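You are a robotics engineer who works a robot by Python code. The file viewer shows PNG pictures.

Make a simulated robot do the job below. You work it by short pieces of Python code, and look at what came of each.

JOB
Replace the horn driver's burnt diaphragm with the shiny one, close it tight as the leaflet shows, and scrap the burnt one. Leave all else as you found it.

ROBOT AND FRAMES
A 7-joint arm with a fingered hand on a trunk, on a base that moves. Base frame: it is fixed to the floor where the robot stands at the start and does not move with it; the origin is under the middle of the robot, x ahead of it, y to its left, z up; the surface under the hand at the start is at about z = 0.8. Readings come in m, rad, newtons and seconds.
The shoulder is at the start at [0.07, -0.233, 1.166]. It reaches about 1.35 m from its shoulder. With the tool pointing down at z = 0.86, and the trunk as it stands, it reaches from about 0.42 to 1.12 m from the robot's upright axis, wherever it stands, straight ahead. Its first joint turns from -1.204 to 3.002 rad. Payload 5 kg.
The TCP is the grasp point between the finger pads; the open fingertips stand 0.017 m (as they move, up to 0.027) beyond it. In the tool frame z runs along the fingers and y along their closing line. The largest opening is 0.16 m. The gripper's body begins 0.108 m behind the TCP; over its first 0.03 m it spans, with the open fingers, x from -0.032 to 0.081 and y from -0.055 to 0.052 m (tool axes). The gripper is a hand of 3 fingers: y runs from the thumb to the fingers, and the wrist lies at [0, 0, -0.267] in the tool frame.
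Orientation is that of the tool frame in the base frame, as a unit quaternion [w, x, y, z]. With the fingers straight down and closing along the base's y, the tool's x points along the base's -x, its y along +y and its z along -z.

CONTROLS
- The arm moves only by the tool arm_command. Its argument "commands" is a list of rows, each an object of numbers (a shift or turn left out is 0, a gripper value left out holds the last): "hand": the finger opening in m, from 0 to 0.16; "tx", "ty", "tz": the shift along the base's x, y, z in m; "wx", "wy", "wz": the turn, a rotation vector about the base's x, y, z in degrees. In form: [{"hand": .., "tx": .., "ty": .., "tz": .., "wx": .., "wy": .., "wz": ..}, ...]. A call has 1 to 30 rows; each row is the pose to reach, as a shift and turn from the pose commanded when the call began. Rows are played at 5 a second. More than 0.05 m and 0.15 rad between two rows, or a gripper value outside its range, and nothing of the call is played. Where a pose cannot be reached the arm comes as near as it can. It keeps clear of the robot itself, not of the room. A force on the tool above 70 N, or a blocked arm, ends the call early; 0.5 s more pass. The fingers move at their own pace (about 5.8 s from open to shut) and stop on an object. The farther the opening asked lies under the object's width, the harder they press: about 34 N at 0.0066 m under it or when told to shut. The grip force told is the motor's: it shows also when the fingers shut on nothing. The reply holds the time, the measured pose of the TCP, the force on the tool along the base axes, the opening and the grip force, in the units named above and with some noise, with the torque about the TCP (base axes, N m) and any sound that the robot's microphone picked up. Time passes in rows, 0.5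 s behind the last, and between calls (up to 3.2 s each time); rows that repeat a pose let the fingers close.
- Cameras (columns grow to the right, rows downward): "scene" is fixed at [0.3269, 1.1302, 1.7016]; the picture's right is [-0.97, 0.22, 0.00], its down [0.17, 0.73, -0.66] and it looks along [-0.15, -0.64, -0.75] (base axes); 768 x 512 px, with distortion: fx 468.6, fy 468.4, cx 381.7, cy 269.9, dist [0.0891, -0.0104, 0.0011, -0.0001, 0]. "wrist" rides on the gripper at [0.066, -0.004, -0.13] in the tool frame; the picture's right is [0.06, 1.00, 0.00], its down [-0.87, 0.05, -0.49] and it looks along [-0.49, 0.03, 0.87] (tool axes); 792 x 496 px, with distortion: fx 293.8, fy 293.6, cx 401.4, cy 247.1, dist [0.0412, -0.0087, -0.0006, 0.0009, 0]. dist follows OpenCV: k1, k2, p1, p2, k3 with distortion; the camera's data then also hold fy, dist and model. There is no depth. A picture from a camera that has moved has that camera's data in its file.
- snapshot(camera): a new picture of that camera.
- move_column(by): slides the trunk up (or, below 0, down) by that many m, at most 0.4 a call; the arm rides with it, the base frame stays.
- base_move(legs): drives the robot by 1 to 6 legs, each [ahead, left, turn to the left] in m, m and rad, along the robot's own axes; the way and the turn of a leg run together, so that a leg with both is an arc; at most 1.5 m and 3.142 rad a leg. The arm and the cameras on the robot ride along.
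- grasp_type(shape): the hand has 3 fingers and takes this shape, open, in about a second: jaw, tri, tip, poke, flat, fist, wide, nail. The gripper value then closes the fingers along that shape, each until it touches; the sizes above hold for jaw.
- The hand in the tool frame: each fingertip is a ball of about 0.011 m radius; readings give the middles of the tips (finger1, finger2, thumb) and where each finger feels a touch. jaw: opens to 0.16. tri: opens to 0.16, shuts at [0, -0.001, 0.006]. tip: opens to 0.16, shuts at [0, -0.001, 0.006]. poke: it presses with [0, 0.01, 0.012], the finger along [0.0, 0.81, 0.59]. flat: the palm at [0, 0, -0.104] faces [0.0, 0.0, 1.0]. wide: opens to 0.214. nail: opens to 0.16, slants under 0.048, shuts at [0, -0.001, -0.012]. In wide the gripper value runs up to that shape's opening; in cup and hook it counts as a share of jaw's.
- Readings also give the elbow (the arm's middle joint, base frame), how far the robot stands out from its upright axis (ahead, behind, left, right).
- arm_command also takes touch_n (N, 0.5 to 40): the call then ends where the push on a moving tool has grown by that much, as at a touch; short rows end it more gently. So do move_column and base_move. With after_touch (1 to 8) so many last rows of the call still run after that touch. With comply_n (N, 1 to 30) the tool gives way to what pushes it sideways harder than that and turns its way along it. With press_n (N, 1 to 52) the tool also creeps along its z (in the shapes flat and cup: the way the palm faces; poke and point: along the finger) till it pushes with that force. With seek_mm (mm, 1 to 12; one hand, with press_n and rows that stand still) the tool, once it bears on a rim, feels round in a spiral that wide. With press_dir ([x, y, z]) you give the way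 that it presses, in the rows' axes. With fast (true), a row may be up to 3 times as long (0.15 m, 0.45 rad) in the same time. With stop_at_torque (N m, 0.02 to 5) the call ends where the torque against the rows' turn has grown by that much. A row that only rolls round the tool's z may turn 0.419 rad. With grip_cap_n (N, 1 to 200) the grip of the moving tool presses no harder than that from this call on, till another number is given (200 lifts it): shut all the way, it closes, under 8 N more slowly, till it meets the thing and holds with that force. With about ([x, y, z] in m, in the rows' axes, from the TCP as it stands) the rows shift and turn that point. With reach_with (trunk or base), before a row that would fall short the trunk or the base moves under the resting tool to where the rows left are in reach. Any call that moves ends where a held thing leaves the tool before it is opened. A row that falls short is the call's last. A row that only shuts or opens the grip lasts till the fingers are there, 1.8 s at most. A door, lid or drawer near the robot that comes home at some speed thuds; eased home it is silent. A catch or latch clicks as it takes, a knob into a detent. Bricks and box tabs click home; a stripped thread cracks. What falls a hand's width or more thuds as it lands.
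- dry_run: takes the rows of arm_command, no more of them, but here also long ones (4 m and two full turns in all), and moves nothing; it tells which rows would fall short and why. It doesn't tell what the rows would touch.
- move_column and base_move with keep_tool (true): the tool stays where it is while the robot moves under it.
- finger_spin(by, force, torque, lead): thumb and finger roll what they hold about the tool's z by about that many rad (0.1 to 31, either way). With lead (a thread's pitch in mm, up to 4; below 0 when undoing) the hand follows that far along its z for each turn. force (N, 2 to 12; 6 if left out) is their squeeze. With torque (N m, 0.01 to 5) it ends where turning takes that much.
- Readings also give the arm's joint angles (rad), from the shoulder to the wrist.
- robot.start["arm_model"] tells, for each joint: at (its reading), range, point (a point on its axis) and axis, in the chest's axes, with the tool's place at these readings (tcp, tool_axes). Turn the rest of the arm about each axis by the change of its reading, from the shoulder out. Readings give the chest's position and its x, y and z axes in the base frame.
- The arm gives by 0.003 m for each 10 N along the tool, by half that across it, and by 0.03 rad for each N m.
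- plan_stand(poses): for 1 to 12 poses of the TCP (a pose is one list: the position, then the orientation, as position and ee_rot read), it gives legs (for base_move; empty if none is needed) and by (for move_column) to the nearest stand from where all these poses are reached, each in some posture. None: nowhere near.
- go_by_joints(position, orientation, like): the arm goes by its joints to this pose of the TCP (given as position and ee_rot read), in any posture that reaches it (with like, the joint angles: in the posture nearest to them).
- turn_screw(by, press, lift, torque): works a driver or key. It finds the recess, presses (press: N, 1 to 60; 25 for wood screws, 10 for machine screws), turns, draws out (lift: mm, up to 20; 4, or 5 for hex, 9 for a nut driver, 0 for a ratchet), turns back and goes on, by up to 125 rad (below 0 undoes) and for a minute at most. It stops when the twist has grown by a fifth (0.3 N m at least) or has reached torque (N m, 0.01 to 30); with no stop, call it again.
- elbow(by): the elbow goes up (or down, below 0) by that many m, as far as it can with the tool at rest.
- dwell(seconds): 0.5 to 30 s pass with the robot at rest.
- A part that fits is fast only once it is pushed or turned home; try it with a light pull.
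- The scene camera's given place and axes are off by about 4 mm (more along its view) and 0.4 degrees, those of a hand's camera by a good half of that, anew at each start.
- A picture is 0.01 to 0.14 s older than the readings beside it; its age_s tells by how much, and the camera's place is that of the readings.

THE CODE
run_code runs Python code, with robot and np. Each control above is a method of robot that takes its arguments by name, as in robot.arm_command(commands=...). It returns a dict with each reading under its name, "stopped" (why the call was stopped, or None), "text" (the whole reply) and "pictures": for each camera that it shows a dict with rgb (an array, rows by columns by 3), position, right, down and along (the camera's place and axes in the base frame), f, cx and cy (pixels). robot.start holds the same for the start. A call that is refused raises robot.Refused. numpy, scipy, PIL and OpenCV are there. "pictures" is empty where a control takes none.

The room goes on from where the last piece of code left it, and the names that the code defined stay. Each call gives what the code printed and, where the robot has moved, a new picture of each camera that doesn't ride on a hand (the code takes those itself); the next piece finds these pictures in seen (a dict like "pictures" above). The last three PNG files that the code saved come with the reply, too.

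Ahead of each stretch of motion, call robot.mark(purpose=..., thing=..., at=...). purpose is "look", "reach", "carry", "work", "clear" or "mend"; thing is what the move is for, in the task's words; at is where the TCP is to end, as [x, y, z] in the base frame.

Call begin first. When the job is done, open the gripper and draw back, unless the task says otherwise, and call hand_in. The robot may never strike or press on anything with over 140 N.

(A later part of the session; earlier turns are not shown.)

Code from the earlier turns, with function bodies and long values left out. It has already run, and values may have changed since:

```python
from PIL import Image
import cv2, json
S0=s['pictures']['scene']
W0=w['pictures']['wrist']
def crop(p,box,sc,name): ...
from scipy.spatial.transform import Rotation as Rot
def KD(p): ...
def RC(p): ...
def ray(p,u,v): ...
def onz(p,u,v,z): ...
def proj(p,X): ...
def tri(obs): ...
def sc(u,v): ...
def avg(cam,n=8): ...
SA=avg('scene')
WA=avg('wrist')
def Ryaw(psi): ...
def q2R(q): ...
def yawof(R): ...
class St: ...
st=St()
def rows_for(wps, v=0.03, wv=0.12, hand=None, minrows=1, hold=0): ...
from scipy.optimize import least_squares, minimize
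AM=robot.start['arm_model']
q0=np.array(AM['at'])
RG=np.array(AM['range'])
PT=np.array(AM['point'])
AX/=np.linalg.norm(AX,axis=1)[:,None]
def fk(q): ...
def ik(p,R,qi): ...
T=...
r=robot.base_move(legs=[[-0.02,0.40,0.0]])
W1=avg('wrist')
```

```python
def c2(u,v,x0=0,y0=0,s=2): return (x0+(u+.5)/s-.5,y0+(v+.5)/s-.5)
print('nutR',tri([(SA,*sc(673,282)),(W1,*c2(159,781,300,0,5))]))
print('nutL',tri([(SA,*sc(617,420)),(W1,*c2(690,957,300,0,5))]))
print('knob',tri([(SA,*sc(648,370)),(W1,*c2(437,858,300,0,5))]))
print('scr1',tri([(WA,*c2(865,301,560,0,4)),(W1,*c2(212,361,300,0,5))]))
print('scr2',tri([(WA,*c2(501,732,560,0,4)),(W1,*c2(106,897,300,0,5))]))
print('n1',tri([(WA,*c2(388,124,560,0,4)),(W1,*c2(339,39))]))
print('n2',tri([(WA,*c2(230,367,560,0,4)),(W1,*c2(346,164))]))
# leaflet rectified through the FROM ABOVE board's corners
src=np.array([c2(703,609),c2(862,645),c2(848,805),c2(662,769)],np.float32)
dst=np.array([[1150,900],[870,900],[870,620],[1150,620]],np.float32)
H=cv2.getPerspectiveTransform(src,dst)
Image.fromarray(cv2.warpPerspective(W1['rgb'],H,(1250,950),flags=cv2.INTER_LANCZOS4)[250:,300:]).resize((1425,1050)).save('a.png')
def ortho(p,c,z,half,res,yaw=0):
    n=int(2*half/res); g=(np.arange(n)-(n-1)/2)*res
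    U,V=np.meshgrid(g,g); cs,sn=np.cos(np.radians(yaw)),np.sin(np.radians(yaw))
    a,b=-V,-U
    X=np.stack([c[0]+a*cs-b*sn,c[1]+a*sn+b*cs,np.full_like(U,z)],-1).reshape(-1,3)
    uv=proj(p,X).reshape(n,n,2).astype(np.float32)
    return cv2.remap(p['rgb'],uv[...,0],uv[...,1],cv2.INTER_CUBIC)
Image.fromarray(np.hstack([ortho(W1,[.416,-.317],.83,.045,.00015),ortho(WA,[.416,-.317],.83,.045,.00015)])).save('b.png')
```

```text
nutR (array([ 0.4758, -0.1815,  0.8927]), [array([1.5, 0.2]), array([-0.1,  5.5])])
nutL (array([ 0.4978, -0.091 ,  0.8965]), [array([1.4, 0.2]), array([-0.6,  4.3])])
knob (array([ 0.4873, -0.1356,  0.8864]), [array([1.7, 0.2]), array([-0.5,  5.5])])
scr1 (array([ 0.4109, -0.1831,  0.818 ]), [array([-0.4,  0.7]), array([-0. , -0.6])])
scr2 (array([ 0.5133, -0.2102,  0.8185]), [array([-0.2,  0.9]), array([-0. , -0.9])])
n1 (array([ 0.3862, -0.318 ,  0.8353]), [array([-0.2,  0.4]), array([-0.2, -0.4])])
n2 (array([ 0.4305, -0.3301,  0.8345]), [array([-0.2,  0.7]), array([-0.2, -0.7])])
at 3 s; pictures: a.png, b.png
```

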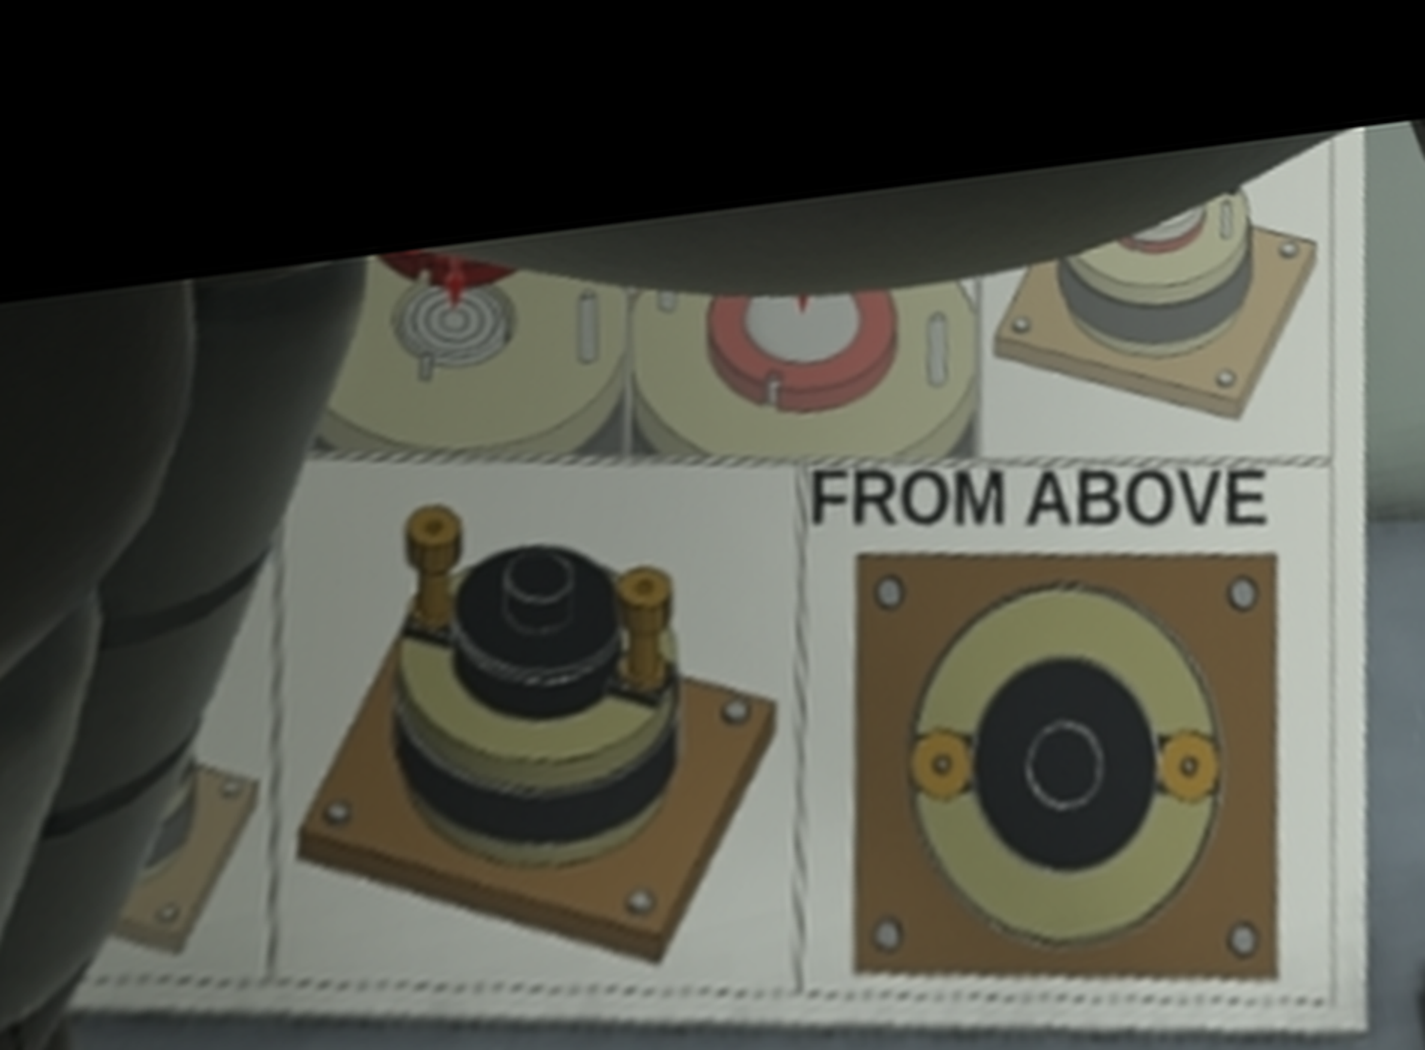

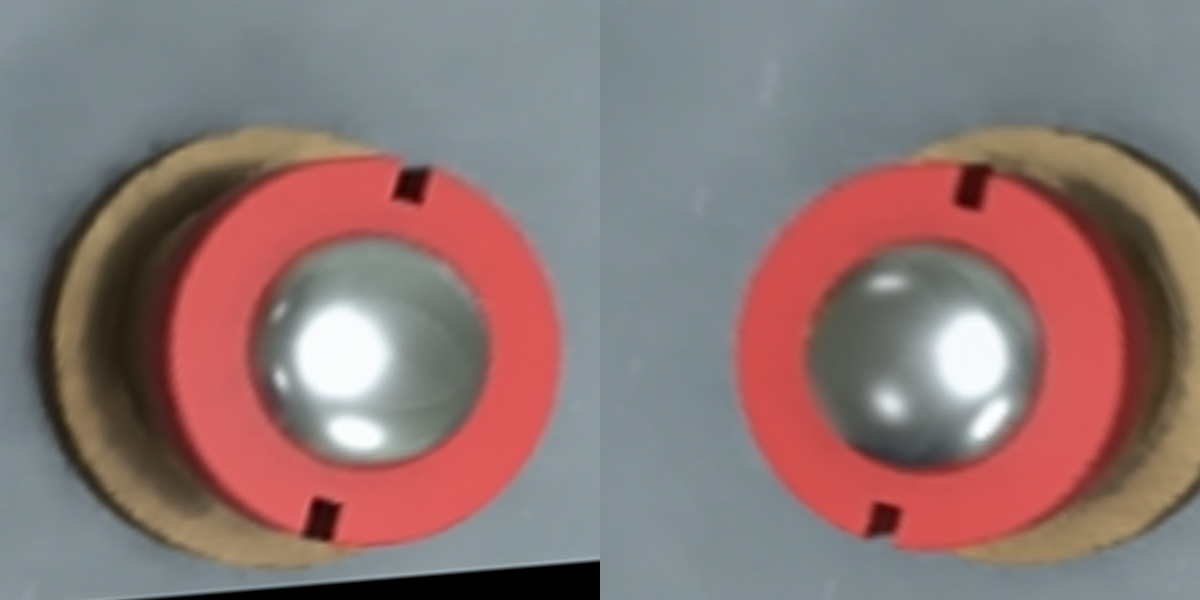

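```python
ps=[robot.snapshot(camera='wrist')['pictures']['wrist'] for _ in range(10)]
print(np.std([p['position'] for p in ps],0),np.std([p['along'] for p in ps],0))
LOG=[]
def brief(r):
    R=q2R(r['ee_rot'])
    print('t',r['t'],'pos',np.array(r['position']),'yaw %.2f'%yawof(R),'z',R[:,2].round(3),'F',r['force'],'M',r['moment'],'w',r['width'],'g',r['grip_force'],'stopped',r['stopped'])
    skip=('t:','position','ee_rot','force:','moment','width','grip_force','shape','elbow','trunk travel','robot x','stands out','chest')
    for l in r['text'].split('\n'):
        if not l.startswith(skip): print('   ',l)
def go(wps,v=0.03,wv=0.115,hand=None,minrows=1,hold=0,**kw):
    rows=rows_for(wps,v,wv,hand,minrows,hold)
    r=robot.arm_command(commands=rows,**kw); st.last=r; LOG.append(r)
    if r['stopped'] or 'press_n' in kw or 'comply_n' in kw:
        st.p=np.array(r['position']); st.R=wps[-1][1]
    else:
        st.p=np.array(wps[-1][0],float); st.R=wps[-1][1]
    brief(r); return r
st.p=np.array([0.4808,-0.123,1.0098]); st.R=Ryaw(0.25)
robot.mark(purpose='reach',thing="right thumb nut",at=[0.471,-0.180,0.90])
r=robot.grasp_type(shape='tip'); brief(r)
r=go([([0.471,-0.180,0.955],Ryaw(75))],hand=0.05)
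print(r['pictures'].keys())
W2=avg('wrist'); crop(W2,(0,0,792,496),2,'a.png')
```

```text
[0. 0. 0.] [0. 0. 0.]
t 3.4 pos [ 0.4789 -0.1222  1.0099] yaw 0.23 z [-0.002  0.002 -1.   ] F [1.2, 0.3, 0.1] M [0.02, -0.02, 0.0] w 0.16 g 0.1 stopped None
    fingertips: [[0.0146, 0.0897, 0.0066], [-0.0151, 0.0896, 0.0065], [-0.0007, -0.0916, 0.0048]]
    joint angles: [-0.047, 2.072, 0.182, 2.246, -1.333, 0.457, 0.791]
t 7.6 pos [ 0.468  -0.1767  0.9565] yaw 75.05 z [ 0.002  0.001 -1.   ] F [0.5, -0.5, 0.8] M [-0.01, 0.02, -0.02] w 0.0502 g 0.0 stopped None
    fingertips: [[0.0147, 0.0344, 0.0056], [-0.0157, 0.0357, 0.0057], [0.0001, -0.0368, 0.0053]]
    joint angles: [0.028, 2.143, -0.129, 2.222, -1.133, 0.386, -0.609]
    joints allow a turn about the tool's z of: [3.665, -2.443]
dict_keys([])
at 8 s; pictures: scene, a.png
```

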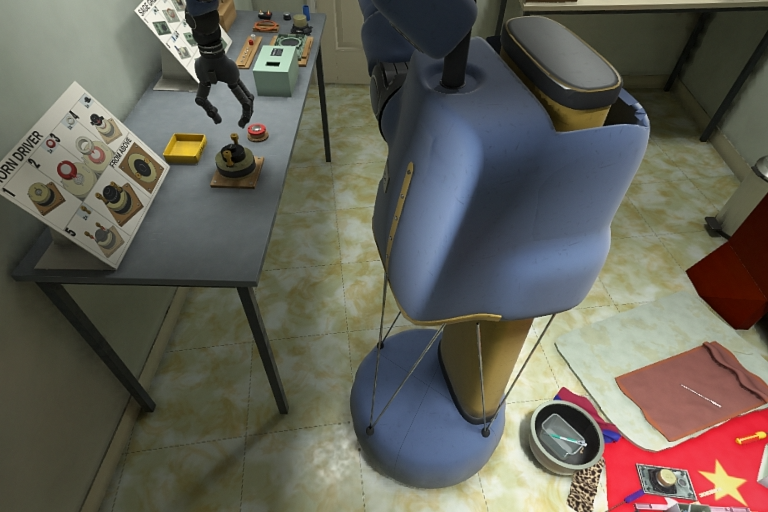

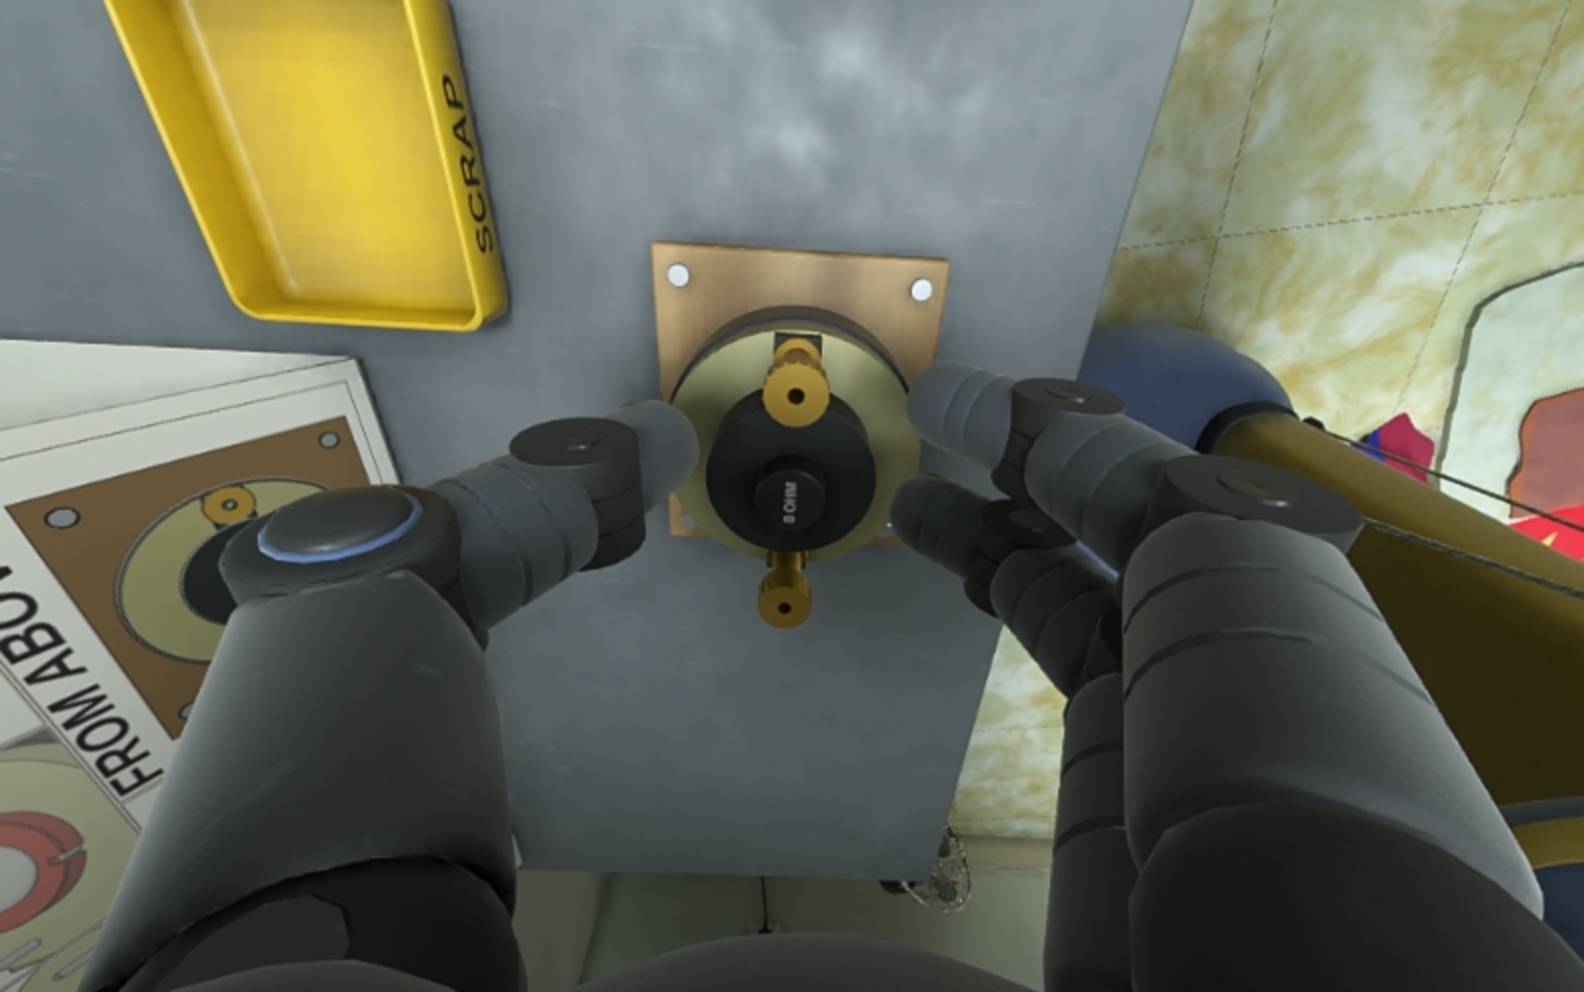

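```python
def relcam(p,r):
    R=q2R(r['ee_rot']); return R.T@(p['position']-np.array(r['position'])), RC(p)@R
print(relcam(W0,robot.start)); print(relcam(W2,r))
print(relcam(W1,dict(ee_rot=[-0.001,-0.002,1,0.002],position=[0.4808,-0.123,1.0086])))
print(r['text'])
a=robot.snapshot(camera='wrist')['pictures']['wrist']; b=robot.snapshot(camera='wrist')['pictures']['wrist']
print(a['position'],W2['position'],np.abs(a['rgb'].astype(int)-b['rgb']).mean())
crop(W2,(310,110,490,330),5,'a.png')
print('nutR',tri([(W2,*c2(796,395.5)),(W1,*c2(159,781,300,0,5))]))
print('nutL',tri([(W2,*c2(784,607.5)),(W1,*c2(690,957,300,0,5))]))
print('knob',tri([(W2,*c2(790,502)),(W1,*c2(437,858,300,0,5))]))
print('scr1',tri([(WA,*c2(865,301,560,0,4)),(W1,*c2(212,361,300,0,5)),(W2,*c2(921,289.5))]))
print('scr2',tri([(WA,*c2(501,732,560,0,4)),(W1,*c2(106,897,300,0,5)),(W2,*c2(678,275))]))
```

```text
(array([ 0.0674, -0.0041, -0.131 ]), array([[ 0.0632,  0.998 ,  0.0014],
       [-0.8692,  0.0558, -0.4912],
       [-0.4903,  0.0299,  0.871 ]]))
(array([ 0.0657, -0.0043, -0.1303]), array([[ 0.0614,  0.9981,  0.0005],
       [-0.8705,  0.0539, -0.4892],
       [-0.4884,  0.0297,  0.8721]]))
(array([ 0.0665, -0.004 , -0.1324]), array([[ 0.0621,  0.9981,  0.0023],
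       [-0.8698,  0.0553, -0.49  ],
       [-0.4893,  0.0285,  0.8716]]))
t: 7.6
position: [0.468, -0.1767, 0.9565]
ee_rot: [0.001, -0.609, 0.793, 0.0]
force: [0.5, -0.5, 0.8]
moment: [-0.01, 0.02, -0.02]
width: 0.0502
grip_force: 0.0
shape: tip
fingertips: [[0.0147, 0.0344, 0.0056], [-0.0157, 0.0357, 0.0057], [0.0001, -0.0368, 0.0053]]
joint angles: [0.028, 2.143, -0.129, 2.222, -1.133, 0.386, -0.609]
elbow: [0.0816, -0.309, 1.467]
joints allow a turn about the tool's z of: [3.665, -2.443]
trunk travel left (down, up): [-0.556, 0.384]
robot x, y, heading: [-0.0187, 0.3964, 0.002]
stands out: [0.573, 0.28, 0.28, 0.817]
chest position: [-0.0189, 0.3898, 1.1659]
chest axes: [[1.0, 0.0059, -0.002], [-0.0059, 1.0, 0.0056], [0.002, -0.0056, 1.0]]
[ 0.455  -0.2414  1.0867] [ 0.455  -0.2414  1.0867] 6.196158493537526
nutR (array([ 0.4695, -0.1782,  0.9054]), [array([ 1.5, -0.7]), array([0.4, 1.4])])
nutL (array([ 0.4926, -0.0918,  0.904 ]), [array([ 1.1, -0.5]), array([0.1, 1.2])])
knob (array([ 0.4809, -0.1348,  0.8966]), [array([ 1.4, -0.6]), array([0.2, 1.4])])
scr1 (array([ 0.4122, -0.1832,  0.8174]), [array([-2.2,  2.2]), array([0., 1.]), array([ 3. , -0.1])])
scr2 (array([ 0.5144, -0.2103,  0.8186]), [array([-0.8,  2. ]), array([-0.1,  0.2]), array([ 2.7, -0.3])])
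at 8 s; pictures: a.png
```

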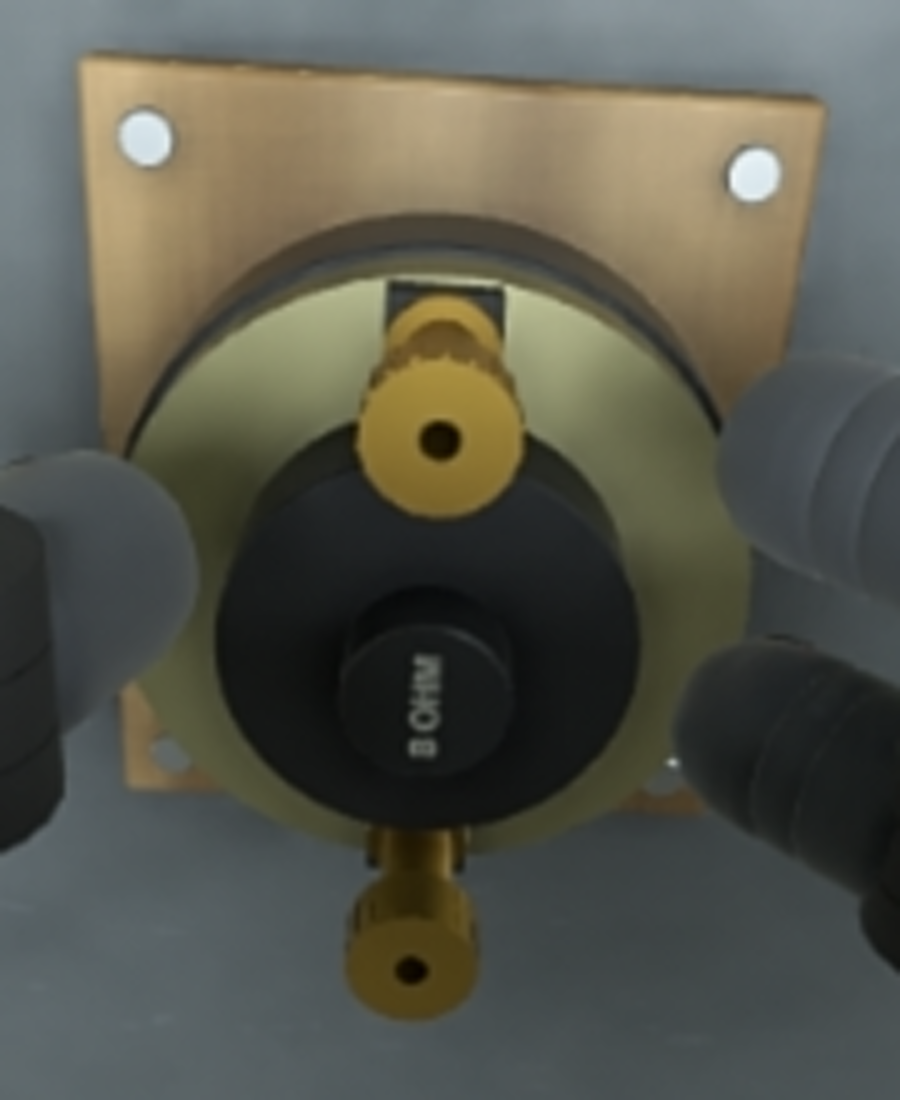

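```python
CM_t=np.array([0.066,-0.004,-0.130])
CM_R=Rot.from_matrix(np.array([[0.0622,0.998,0.0012],[-0.8698,0.055,-0.4901],[-0.4893,0.0294,0.8716]])).as_matrix()
def toolpose(p):
    Rc=Rot.from_matrix(np.array(p.get('R0',RC(p)))).as_matrix(); R=Rc.T@CM_R
    return np.array(p.get('p0',p['position']))-R@CM_t,R
for p in (WA,W1,W2):
    t,R=toolpose(p); print(t,yawof(R),R[:,2])
def corr(p,e):
    t,R=toolpose(p); q=dict(p); q['R0']=p.get('R0',RC(p)); q['p0']=p.get('p0',p['position'])
    Rc=(R@Rot.from_rotvec(e[3:6]).as_matrix()@CM_R.T).T
    q['position']=t+R@(CM_t+e[:3]); q['right'],q['down'],q['along']=Rc
    return q
from scipy.ndimage import map_coordinates, gaussian_filter1d
def samp(im,uv):
    return np.stack([map_coordinates(im[...,c].astype(float),[uv[...,1],uv[...,0]],order=3,mode='nearest') for c in range(3)],-1)
def blob(p,u,v,r0,r1):
    c=np.array([u,v],float)
    for it in range(3):
        a=np.linspace(0,2*np.pi,36,endpoint=False); d=np.c_[np.cos(a),np.sin(a)]; rs=np.arange(r0,r1,0.05)
        I=samp(p['rgb'],c+d[:,None]*rs[None,:,None]); g=np.linalg.norm(gaussian_filter1d(I,6,axis=1,order=1,mode='nearest'),axis=2)
        pts=c+d*rs[g.argmax(1)][:,None]
        c=np.array(cv2.fitEllipse((pts*100).astype(np.float32))[0])/100
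    return c
V={'A':WA,'1':W1,'2':W2}
OBS=[]
def add(name,k,uv,rr=None,sig=0.3):
    uv=np.array(uv,float)
    if rr: 
        b=blob(V[k],*uv,*rr)
        if np.linalg.norm(b-uv)>0.7: print('moved',name,k,b-uv)
        uv=b; sig=0.12
    OBS.append((name,k,uv,sig))
add('nutR','1',c2(159,781,300,0,5),(1,7)); add('nutR','2',c2(440,440,310,110,5),(1,8))
add('nutL','1',c2(690,957,300,0,5),(1,7)); add('nutL','2',c2(411,970,310,110,5),(1,7))
add('s1','A',c2(865,301,560,0,4),None,0.4); add('s1','1',c2(212,361,300,0,5),(2,8)); add('s1','2',c2(753,174,310,110,5),(2,8))
add('s2','A',c2(501,732,560,0,4),None,0.4); add('s2','1',c2(106,897,300,0,5),(2,7)); add('s2','2',c2(146,138,310,110,5),(2,8))
add('l1','1',c2(713,623.5),(1,4.5)); add('l1','2',c2(328.5,439.5),(1.5,6))
add('l2','1',c2(681.5,755.5),(1,5)); add('l2','2',c2(62,517),(2,9))
add('l3','1',c2(721,690.5),None,.4); add('l3','2',c2(228,505),None,.4)
add('l4','1',c2(703,608.5),None,.5); add('l4','2',c2(345,416),None,.5)
add('n1','A',c2(388,124,560,0,4)); add('n1','1',c2(339,39))
add('n2','A',c2(230,367,560,0,4)); add('n2','1',c2(346,164))
def BA(extra=None,verbose=True):
    names=sorted({o[0] for o in OBS if sum(x[0]==o[0] for x in OBS)>1})
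    X0=[tri([(V[k],*uv) for n,k,uv,s in OBS if n==m])[0] for m in names]
    def f(x):
        e=x[:6]; X=dict(zip(names,x[6:].reshape(-1,3))); C={k:corr(V[k],e) for k in V}
        res=[(proj(C[k],X[n])[0]-uv)/s for n,k,uv,s in OBS if n in X]
        return np.r_[np.ravel(res),e[:3]/0.0025,e[3:]/0.004,extra(e) if extra else []]
    r=least_squares(f,np.r_[np.zeros(6),np.ravel(X0)],x_scale=1e-3,loss='soft_l1',f_scale=2)
    sd=np.sqrt(np.diag(np.linalg.inv(r.jac.T@r.jac)))
    print('e',r.x[:6],'sd',sd[:6],'cost',r.cost,'n',len(r.fun))
    X=dict(zip(names,r.x[6:].reshape(-1,3)))
    if verbose:
        for i,n in enumerate(names): print(n,X[n],sd[6+3*i:9+3*i],[(k,*np.round(proj(corr(V[k],r.x[:6]),X[n])[0]-uv,2).tolist()) for m,k,uv,s in OBS if m==n])
    return r.x[:6],X
E,XP=BA()
# fingertip overlay
def tipover(p,tips,box,s,name):
    t,R=toolpose(p); x0,y0,x1,y1=box
    im=cv2.resize(np.ascontiguousarray(p['rgb'][y0:y1,x0:x1]),None,fx=s,fy=s,interpolation=cv2.INTER_CUBIC)
    for tp in tips:
        c=t+R@np.array(tp); d=c-p['position']; d/=np.linalg.norm(d); a=np.cross(d,[1,0,0]); a/=np.linalg.norm(a); b=np.cross(d,a)
        for th in np.linspace(0,6.28,60):
            u,v=proj(p,c+0.011*(a*np.cos(th)+b*np.sin(th)))[0]; cv2.circle(im,(int((u-x0+.5)*s),int((v-y0+.5)*s)),1,(255,0,0),-1)
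    Image.fromarray(im).save(name)
tipover(corr(W2,E),r['fingertips'],(290,160,510,300),6,'a.png')
```

```text
[ 0.4972 -0.5209  1.0109] 0.054364848739109704 [-0.0008  0.0019 -1.    ]
[ 0.4803 -0.1232  1.011 ] 0.21997626823451089 [-0.002  0.003 -1.   ]
[ 0.4683 -0.1766  0.9567] 74.99963236566666 [ 0.0006  0.0003 -1.    ]
e [-0.001   0.0024  0.      0.0024 -0.0004  0.0026] sd [0.0009 0.0004 0.0025 0.0016 0.0024 0.0005] cost 32.25885966975684 n 50
l1 [ 0.6977 -0.1708  0.8275] [0.0006 0.0002 0.0026] [('1', 0.01, -0.04), ('2', -0.02, 0.01)]
l2 [ 0.7386 -0.1807  0.9004] [0.0011 0.0002 0.0025] [('1', 0.06, -0.46), ('2', -0.09, 0.05)]
l3 [ 0.7232 -0.1608  0.8632] [0.0017 0.0004 0.0028] [('1', -0.01, 0.06), ('2', 0.03, -0.01)]
l4 [ 0.6899 -0.1784  0.8204] [0.0019 0.0005 0.0033] [('1', 0.04, -0.4), ('2', -0.2, 0.11)]
n1 [ 0.3873 -0.3167  0.8352] [0.0003 0.0003 0.0025] [('A', -0.0, -0.5), ('1', -0.02, 0.49)]
n2 [ 0.4316 -0.3288  0.8344] [0.0003 0.0003 0.0025] [('A', 0.0, 0.02), ('1', 0.0, -0.02)]
nutL [ 0.4923 -0.0905  0.905 ] [0.0002 0.0002 0.0025] [('1', -0.02, -0.25), ('2', -0.19, 0.08)]
nutR [ 0.4693 -0.1767  0.9063] [0.0002 0.0002 0.0026] [('1', -0.01, -0.08), ('2', -0.07, 0.03)]
s1 [ 0.4126 -0.1818  0.8173] [0.0002 0.0002 0.0026] [('A', -0.28, 0.18), ('1', 0.02, 0.3), ('2', 0.92, -0.04)]
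s2 [ 0.5154 -0.2091  0.8184] [0.0001 0.0002 0.0025] [('A', -0.13, 1.21), ('1', 0.0, 0.16), ('2', 0.19, -0.04)]
at 8 s; pictures: a.png
```

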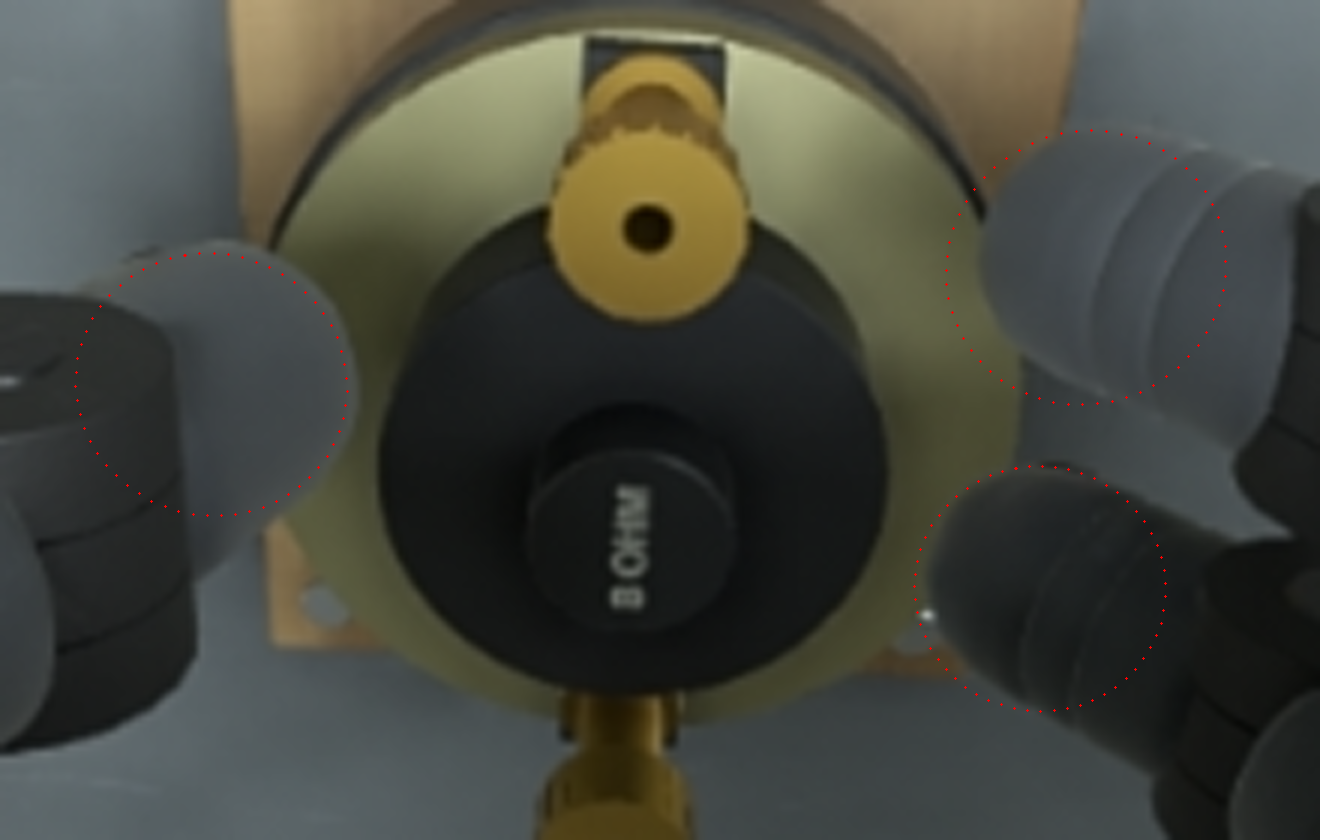

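```python
def circ(c,r,a): a=np.radians(np.asarray(a,float)); return np.c_[c[0]+r*np.cos(a),c[1]+r*np.sin(a),np.full(len(a),c[2])]
def edges(p,c,r,angs,w=0.0012):
    rs=np.linspace(r-w,r+w,61)
    X=np.stack([circ(c,q,angs) for q in rs],1); uv=proj(p,X.reshape(-1,3)).reshape(len(angs),len(rs),2)
    I=samp(p['rgb'],uv); g=np.linalg.norm(gaussian_filter1d(I,3,axis=1,order=1,mode='nearest'),axis=2)
    k=g.argmax(1); ok=(k>5)&(k<55)
    return uv[np.arange(len(angs)),k][ok]
def backz(p,uv,z):
    K,D=KD(p); n=cv2.undistortPoints(np.asarray(uv,float).reshape(-1,1,2),K,D)[:,0]
    d=np.c_[n,np.ones(len(n))]@RC(p); o=p['position']; return o+d*((z-o[2])/d[:,2])[:,None]
def fitc(views,c,r,w=0.0012,fixz=False,fixr=False,it=3):
    x=np.r_[c,r].astype(float); free=[0,1]+([] if fixz else [2])+([] if fixr else [3])
    for i in range(it):
        Es=[(p,edges(p,x[:3],x[3],a,w if i==0 else min(w,0.001))) for p,a in views]
        def f(y):
            z=x.copy(); z[free]=y
            return np.concatenate([np.linalg.norm(backz(p,e,z[2])[:,:2]-z[:2],axis=1)-z[3] for p,e in Es])*1000
        s=least_squares(f,x[free],x_scale=1e-3,loss='soft_l1',f_scale=0.15); x[free]=s.x
    return x,round(float(np.median(abs(s.fun))),3),len(s.fun)
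def over(p,circles,box,s,name=None,pts=(),gain=1):
    x0,y0,x1,y1=box
    im=cv2.resize(np.ascontiguousarray(p['rgb'][y0:y1,x0:x1]),None,fx=s,fy=s,interpolation=cv2.INTER_CUBIC)
    if gain!=1: im=(255*(im/255.)**(1/gain)).astype(np.uint8)
    cols=[(255,0,0),(0,255,0),(0,200,255),(255,0,255),(255,255,255)]
    for i,(c,r) in enumerate(circles):
        for u,v in proj(p,circ(c,r,np.arange(0,360,6))): cv2.circle(im,(int((u-x0+.5)*s),int((v-y0+.5)*s)),1,cols[i%5],-1)
    for X in pts:
        u,v=proj(p,X)[0]; cv2.drawMarker(im,(int((u-x0+.5)*s),int((v-y0+.5)*s)),(0,255,255),cv2.MARKER_CROSS,12,1)
    if name: Image.fromarray(im).save(name)
    return im
C1,C2,CA=corr(W1,E),corr(W2,E),corr(WA,E); AL=np.arange(0,360,6)
print('nutR',fitc([(C1,np.arange(-100,60,6)),(C2,np.arange(-15,165,6))],XP['nutR'],0.0105))
print('nutL',fitc([(C1,np.arange(-60,100,6)),(C2,np.arange(-15,165,6))],XP['nutL'],0.0105))
cc=(XP['nutR']+XP['nutL'])/2
print('covertop',fitc([(C1,np.arange(-70,40,4)),(C2,np.r_[np.arange(-15,55,4),np.arange(95,165,4)])],[cc[0],cc[1],0.880],0.0335,0.002))
print('plate',fitc([(C1,np.r_[np.arange(-70,40,4),np.arange(100,230,4)]),(C2,np.r_[np.arange(200,240,4),np.arange(270,310,4)])],[cc[0],cc[1],0.857],0.054,0.002))
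print('newdia',fitc([(C1,np.arange(200,330,4)),(CA,np.arange(10,150,4))],[0.4095,-0.3227,0.835],0.029,0.002))
nl=XP['nutL']; nr=XP['nutR']
over(C2,[(nl,0.0108),(nl-[0,0,.014],0.0108),(nr,0.0108),(nr-[0,0,.014],0.0108),(nr-[0,0,.04],0.0085)],(350,150,450,330),7,'a.png',gain=1.5);
```

```text
nutR (array([ 0.4692, -0.1767,  0.9059,  0.0107]), 0.039, 57)
nutL (array([ 0.4924, -0.0904,  0.9044,  0.0108]), 0.097, 57)
covertop (array([ 0.4808, -0.134 ,  0.8821,  0.0337]), 0.097, 64)
plate (array([ 0.4804, -0.1339,  0.8625,  0.0545]), 0.103, 80)
newdia (array([ 0.4092, -0.323 ,  0.8331,  0.0294]), 0.102, 68)
at 8 s; pictures: a.png
```

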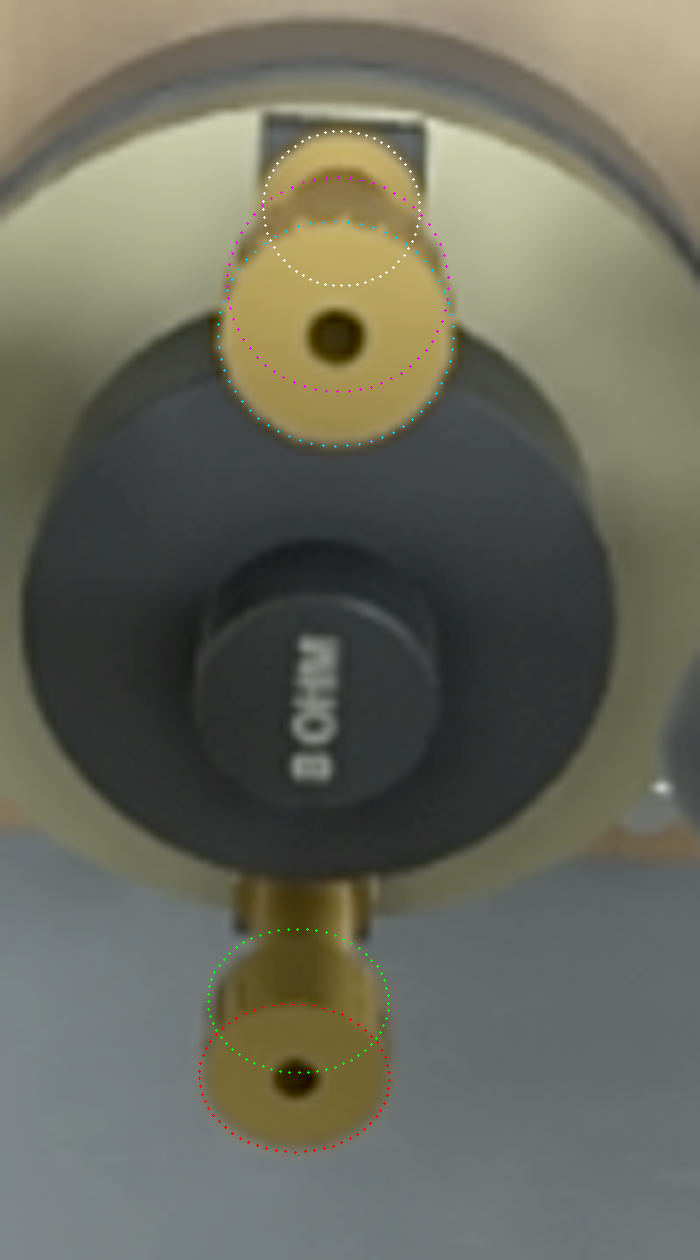

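```python
def look(n=6):
    p=corr(avg('wrist',n),E); t,R=toolpose(p); print('tool',t,'yaw %.2f'%yawof(R),R[:,2]); return p
def sync():
    st.p,st.R=toolpose(robot.snapshot(camera='wrist')['pictures']['wrist'])
sync()
robot.mark(purpose='reach',thing="right thumb nut",at=[0.470,-0.1768,0.9045])
r=go([([0.470,-0.1768,0.9045],Ryaw(75))],v=0.012,hand=0.028)
W3=look(); tipover(W3,r['fingertips'],(310,150,490,300),6,'a.png')
print(fitc([(W3,np.arange(-15,165,6))],XP['nutR'],0.0107,0.002,fixr=True))
crop(avg('scene'),(195,100,275,190),10,'b.png')
```

```text
t 9.2 pos [ 0.4708 -0.1773  0.9039] yaw 75.05 z [ 0.002  0.001 -1.   ] F [0.0, 0.1, 0.3] M [-0.01, -0.03, -0.04] w 0.028 g 0.0 stopped None
    fingertips: [[0.0151, 0.0241, 0.0063], [-0.0148, 0.024, 0.0062], [-0.0002, -0.0263, 0.0053]]
    joint angles: [-0.045, 2.091, -0.138, 2.227, -1.101, 0.291, -0.599]
    joints allow a turn about the tool's z of: [3.491, -2.443]
tool [ 0.4697 -0.1759  0.9047] yaw 74.99 [ 0.0008  0.0028 -1.    ]
(array([ 0.4682, -0.1755,  0.9063,  0.0107]), 0.034, 30)
at 9 s; pictures: scene, a.png, b.png
```

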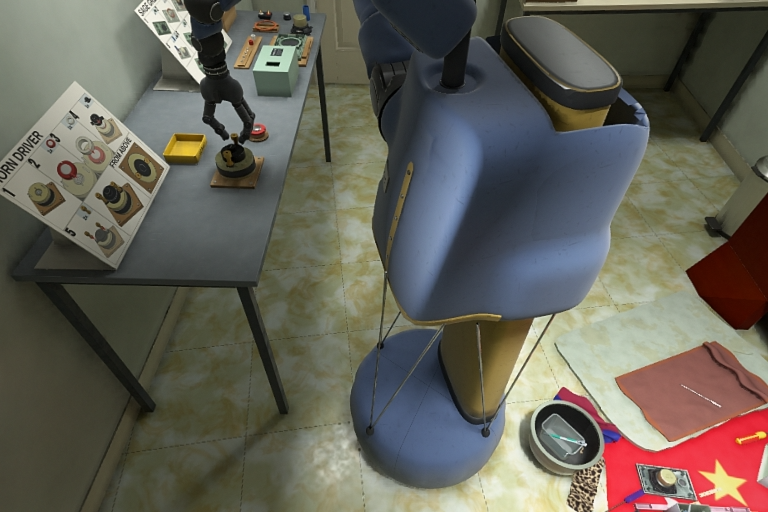

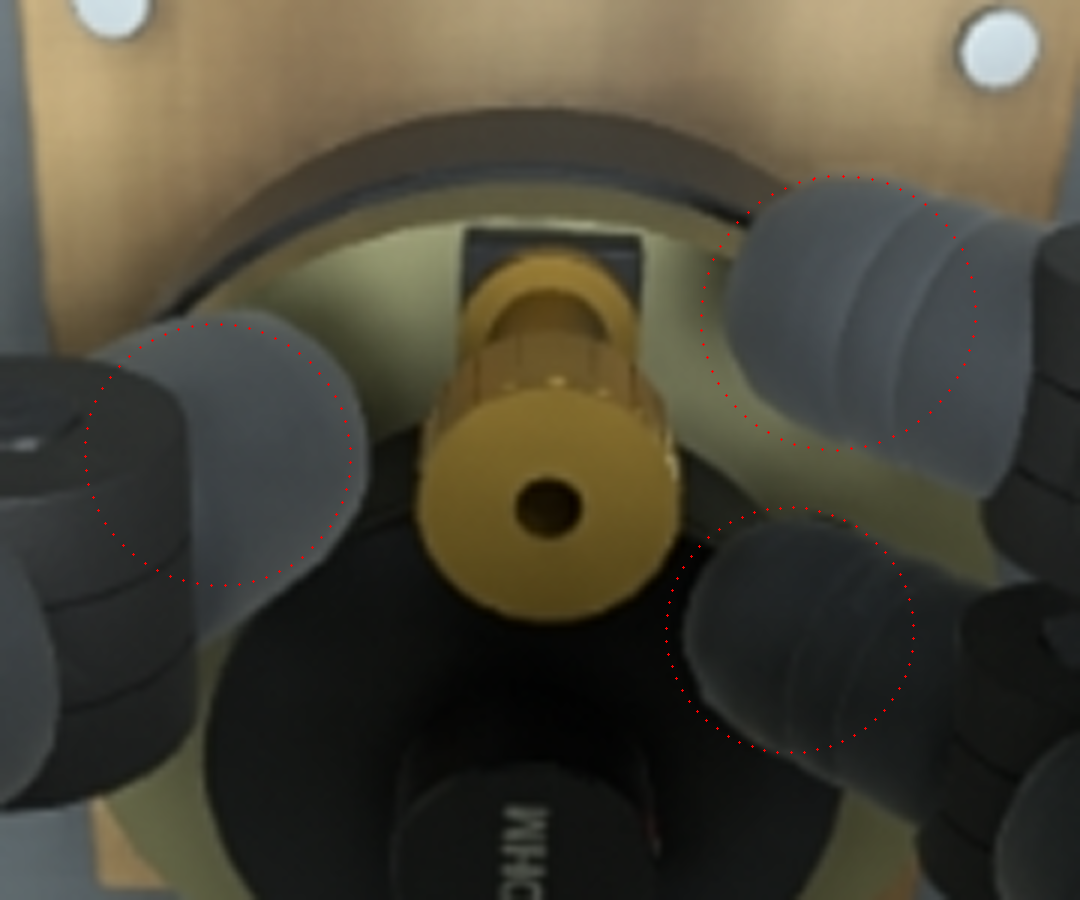

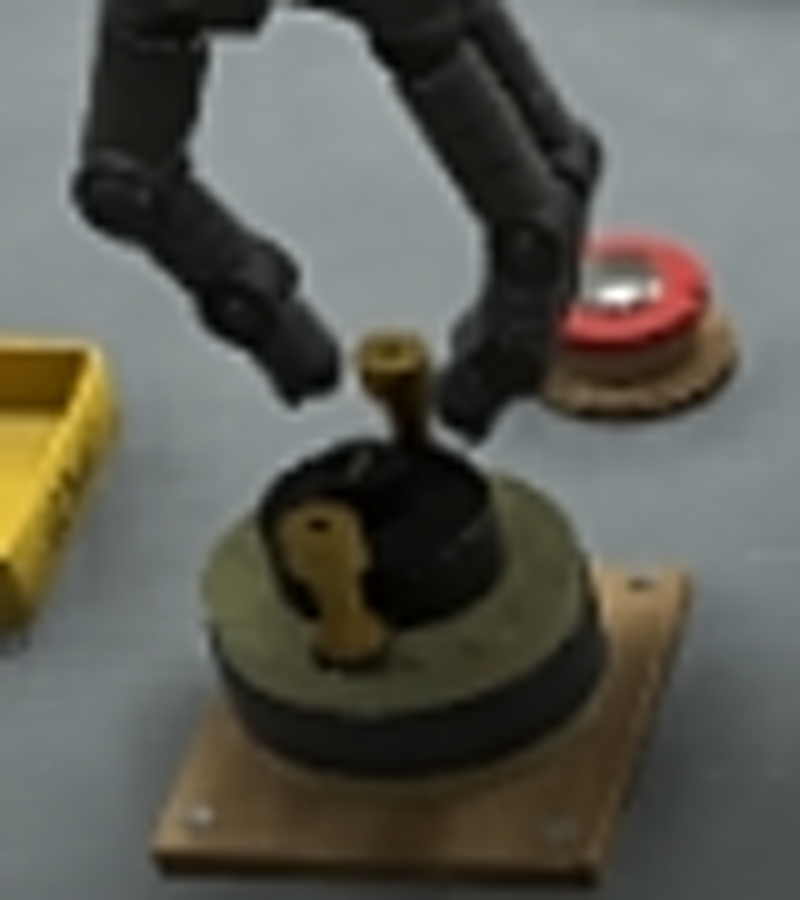

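```python
robot.mark(purpose='work',thing="right thumb nut",at=[0.470,-0.1768,0.91])
r=robot.finger_spin(by=-12.6,lead=-1.0,force=8); print(r['text']); LOG.append(r)
W4=look(); tipover(W4,r['fingertips'],(310,150,490,300),6,'a.png')
print(fitc([(W4,np.arange(-15,165,6))],XP['nutR']+[0,0,.002],0.0107,0.002,fixr=True))
```

```text
t: 62.3
position: [0.4727, -0.1764, 0.9073]
ee_rot: [-0.001, -0.624, 0.781, 0.003]
force: [-0.3, -0.4, -0.5]
mean force: [0.01, -0.44, 0.66]
moment: [-0.01, 0.02, -0.03]
width: 0.0153
grip_force: 0.0
shape: tip
fingertips: [[0.0147, 0.0178, 0.0063], [-0.0154, 0.0179, 0.0063], [-0.0004, -0.0199, 0.0048]]
joint angles: [-0.044, 2.016, -0.068, 2.217, -1.21, 0.284, -0.651]
elbow: [0.1002, -0.3432, 1.4035]
trunk travel left (down, up): [-0.556, 0.384]
robot x, y, heading: [-0.0187, 0.3964, 0.002]
stands out: [0.566, 0.28, 0.28, 0.849]
chest position: [-0.0187, 0.3896, 1.1659]
chest axes: [[1.0, 0.0059, -0.0021], [-0.0059, 1.0, 0.0058], [0.0022, -0.0058, 1.0]]
fingers rolled: -12.601
strokes: 6
tool [ 0.4707 -0.1743  0.9077] yaw 77.29 [-0.0055  0.0063 -1.    ]
(array([ 0.4678, -0.1748,  0.9064,  0.0107]), 0.034, 30)
at 62 s; pictures: scene, a.png
```

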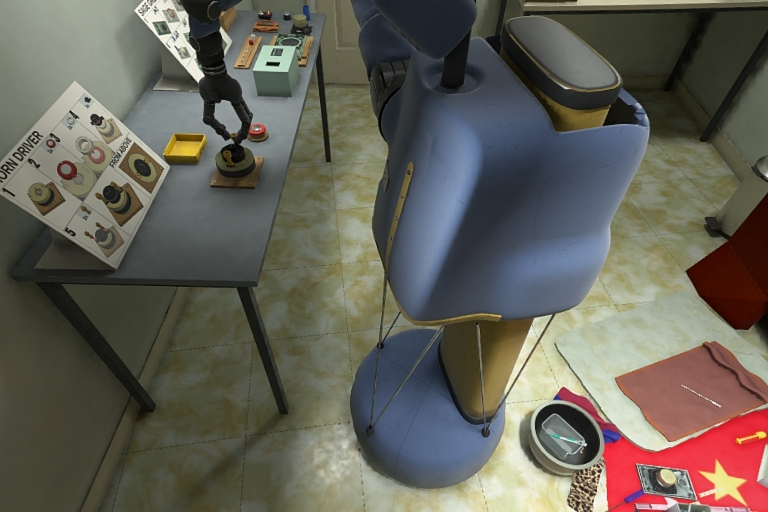

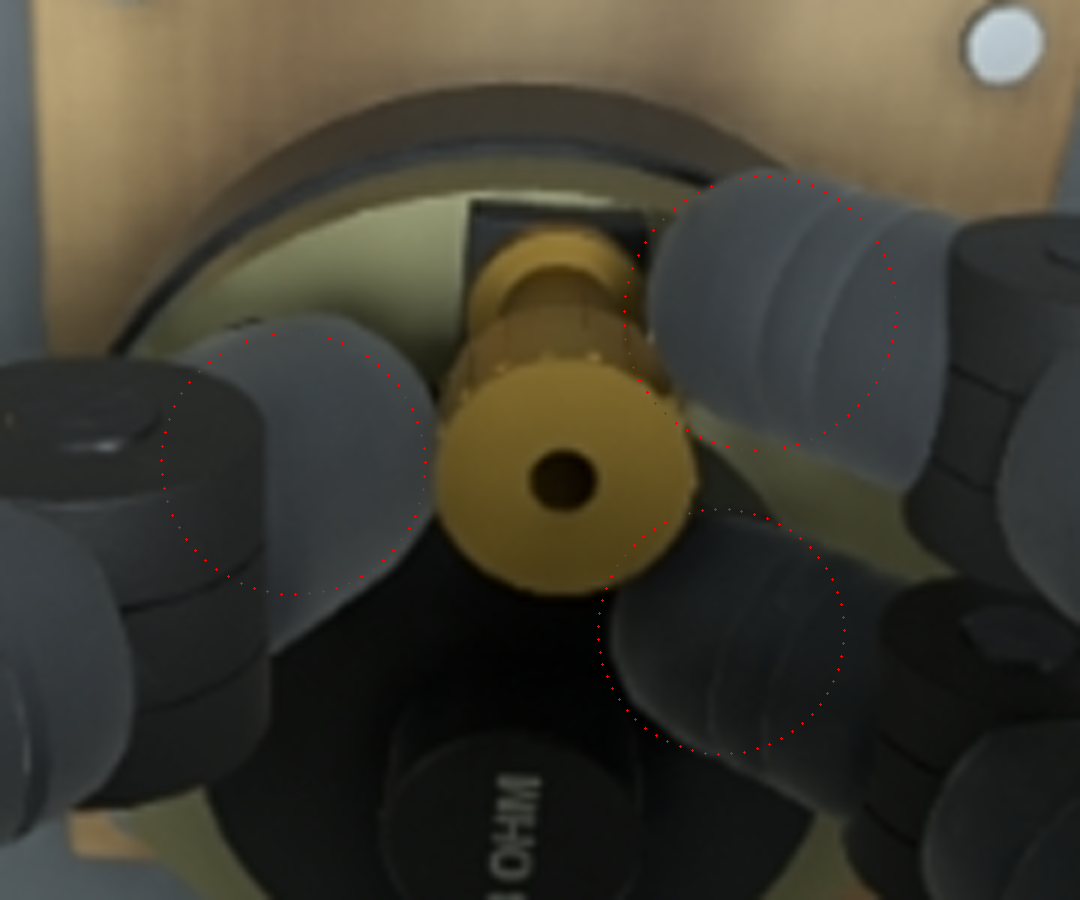

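```python
def shifted(p,d):
    q=dict(p); q['position']=p['position']+d[:3]
    Rc=RC(p)@Rot.from_rotvec(d[3:6]).as_matrix().T; q['right'],q['down'],q['along']=Rc; return q
def localize(p,pts,circs,verbose=True):
    # pts: list of (X, rr) blobs ; circs: list of (c,r,angles)
    d=np.zeros(6)
    for it in range(3):
        q=shifted(p,d)
        ob=[(X,blob(q,*proj(q,X)[0],*rr)) for X,rr in pts]
        Es=[(np.array(c),r,edges(q,c,r,a,0.002 if it==0 else 0.001)) for c,r,a in circs] if (it>0 or not pts) else []
        def f(d):
            q=shifted(p,d)
            return np.concatenate([d[:3]/0.001,d[3:]/0.0015]+[(proj(q,X)[0]-uv)/0.12 for X,uv in ob]+[(np.linalg.norm(backz(q,e,c[2])[:,:2]-c[:2],axis=1)-r)/0.0002 for c,r,e in Es if len(e)])
        s=least_squares(f,d,x_scale=1e-3,loss='soft_l1',f_scale=1.5); d=s.x
    if verbose: print('loc',d,'cost %.1f'%s.cost,len(s.fun))
    q=shifted(p,d); q['d']=d; return q
PLATE=(np.array([0.4804,-0.1339,0.8625]),0.0545)
for Wv in (W3,W4):
    q=localize(Wv,[(XP['s1'],(3,10)),(XP['s2'],(3,10))],[(PLATE[0],PLATE[1],np.r_[np.arange(268,285,2)])])
    print(fitc([(q,np.arange(-15,165,6))],XP['nutR']+[0,0,.001],0.0107,0.002,fixr=True))
    b=blob(q,*proj(q,XP['nutR'])[0],2,10); o,d=ray(q,*b); t=((XP['nutR']-o)[:2]@d[:2])/(d[:2]@d[:2]); print('hole',o+t*d)
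Image.fromarray(np.hstack([over(Wv,[],(365,175,440,260),10,gain=1.4) for Wv in (W3,W4)])).save('a.png')
```

```text
loc [ 0.0005 -0.0016  0.0006  0.0016  0.0003 -0.0002] cost 4.7 19
(array([ 0.4687, -0.1769,  0.9069,  0.0107]), 0.035, 30)
hole [ 0.4687 -0.1766  0.9063]
loc [ 0.0009 -0.0014 -0.0004  0.0017  0.0001 -0.0002] cost 4.7 19
(array([ 0.4687, -0.1759,  0.9061,  0.0107]), 0.035, 30)
hole [ 0.4686 -0.1766  0.9071]
at 62 s; pictures: a.png
```

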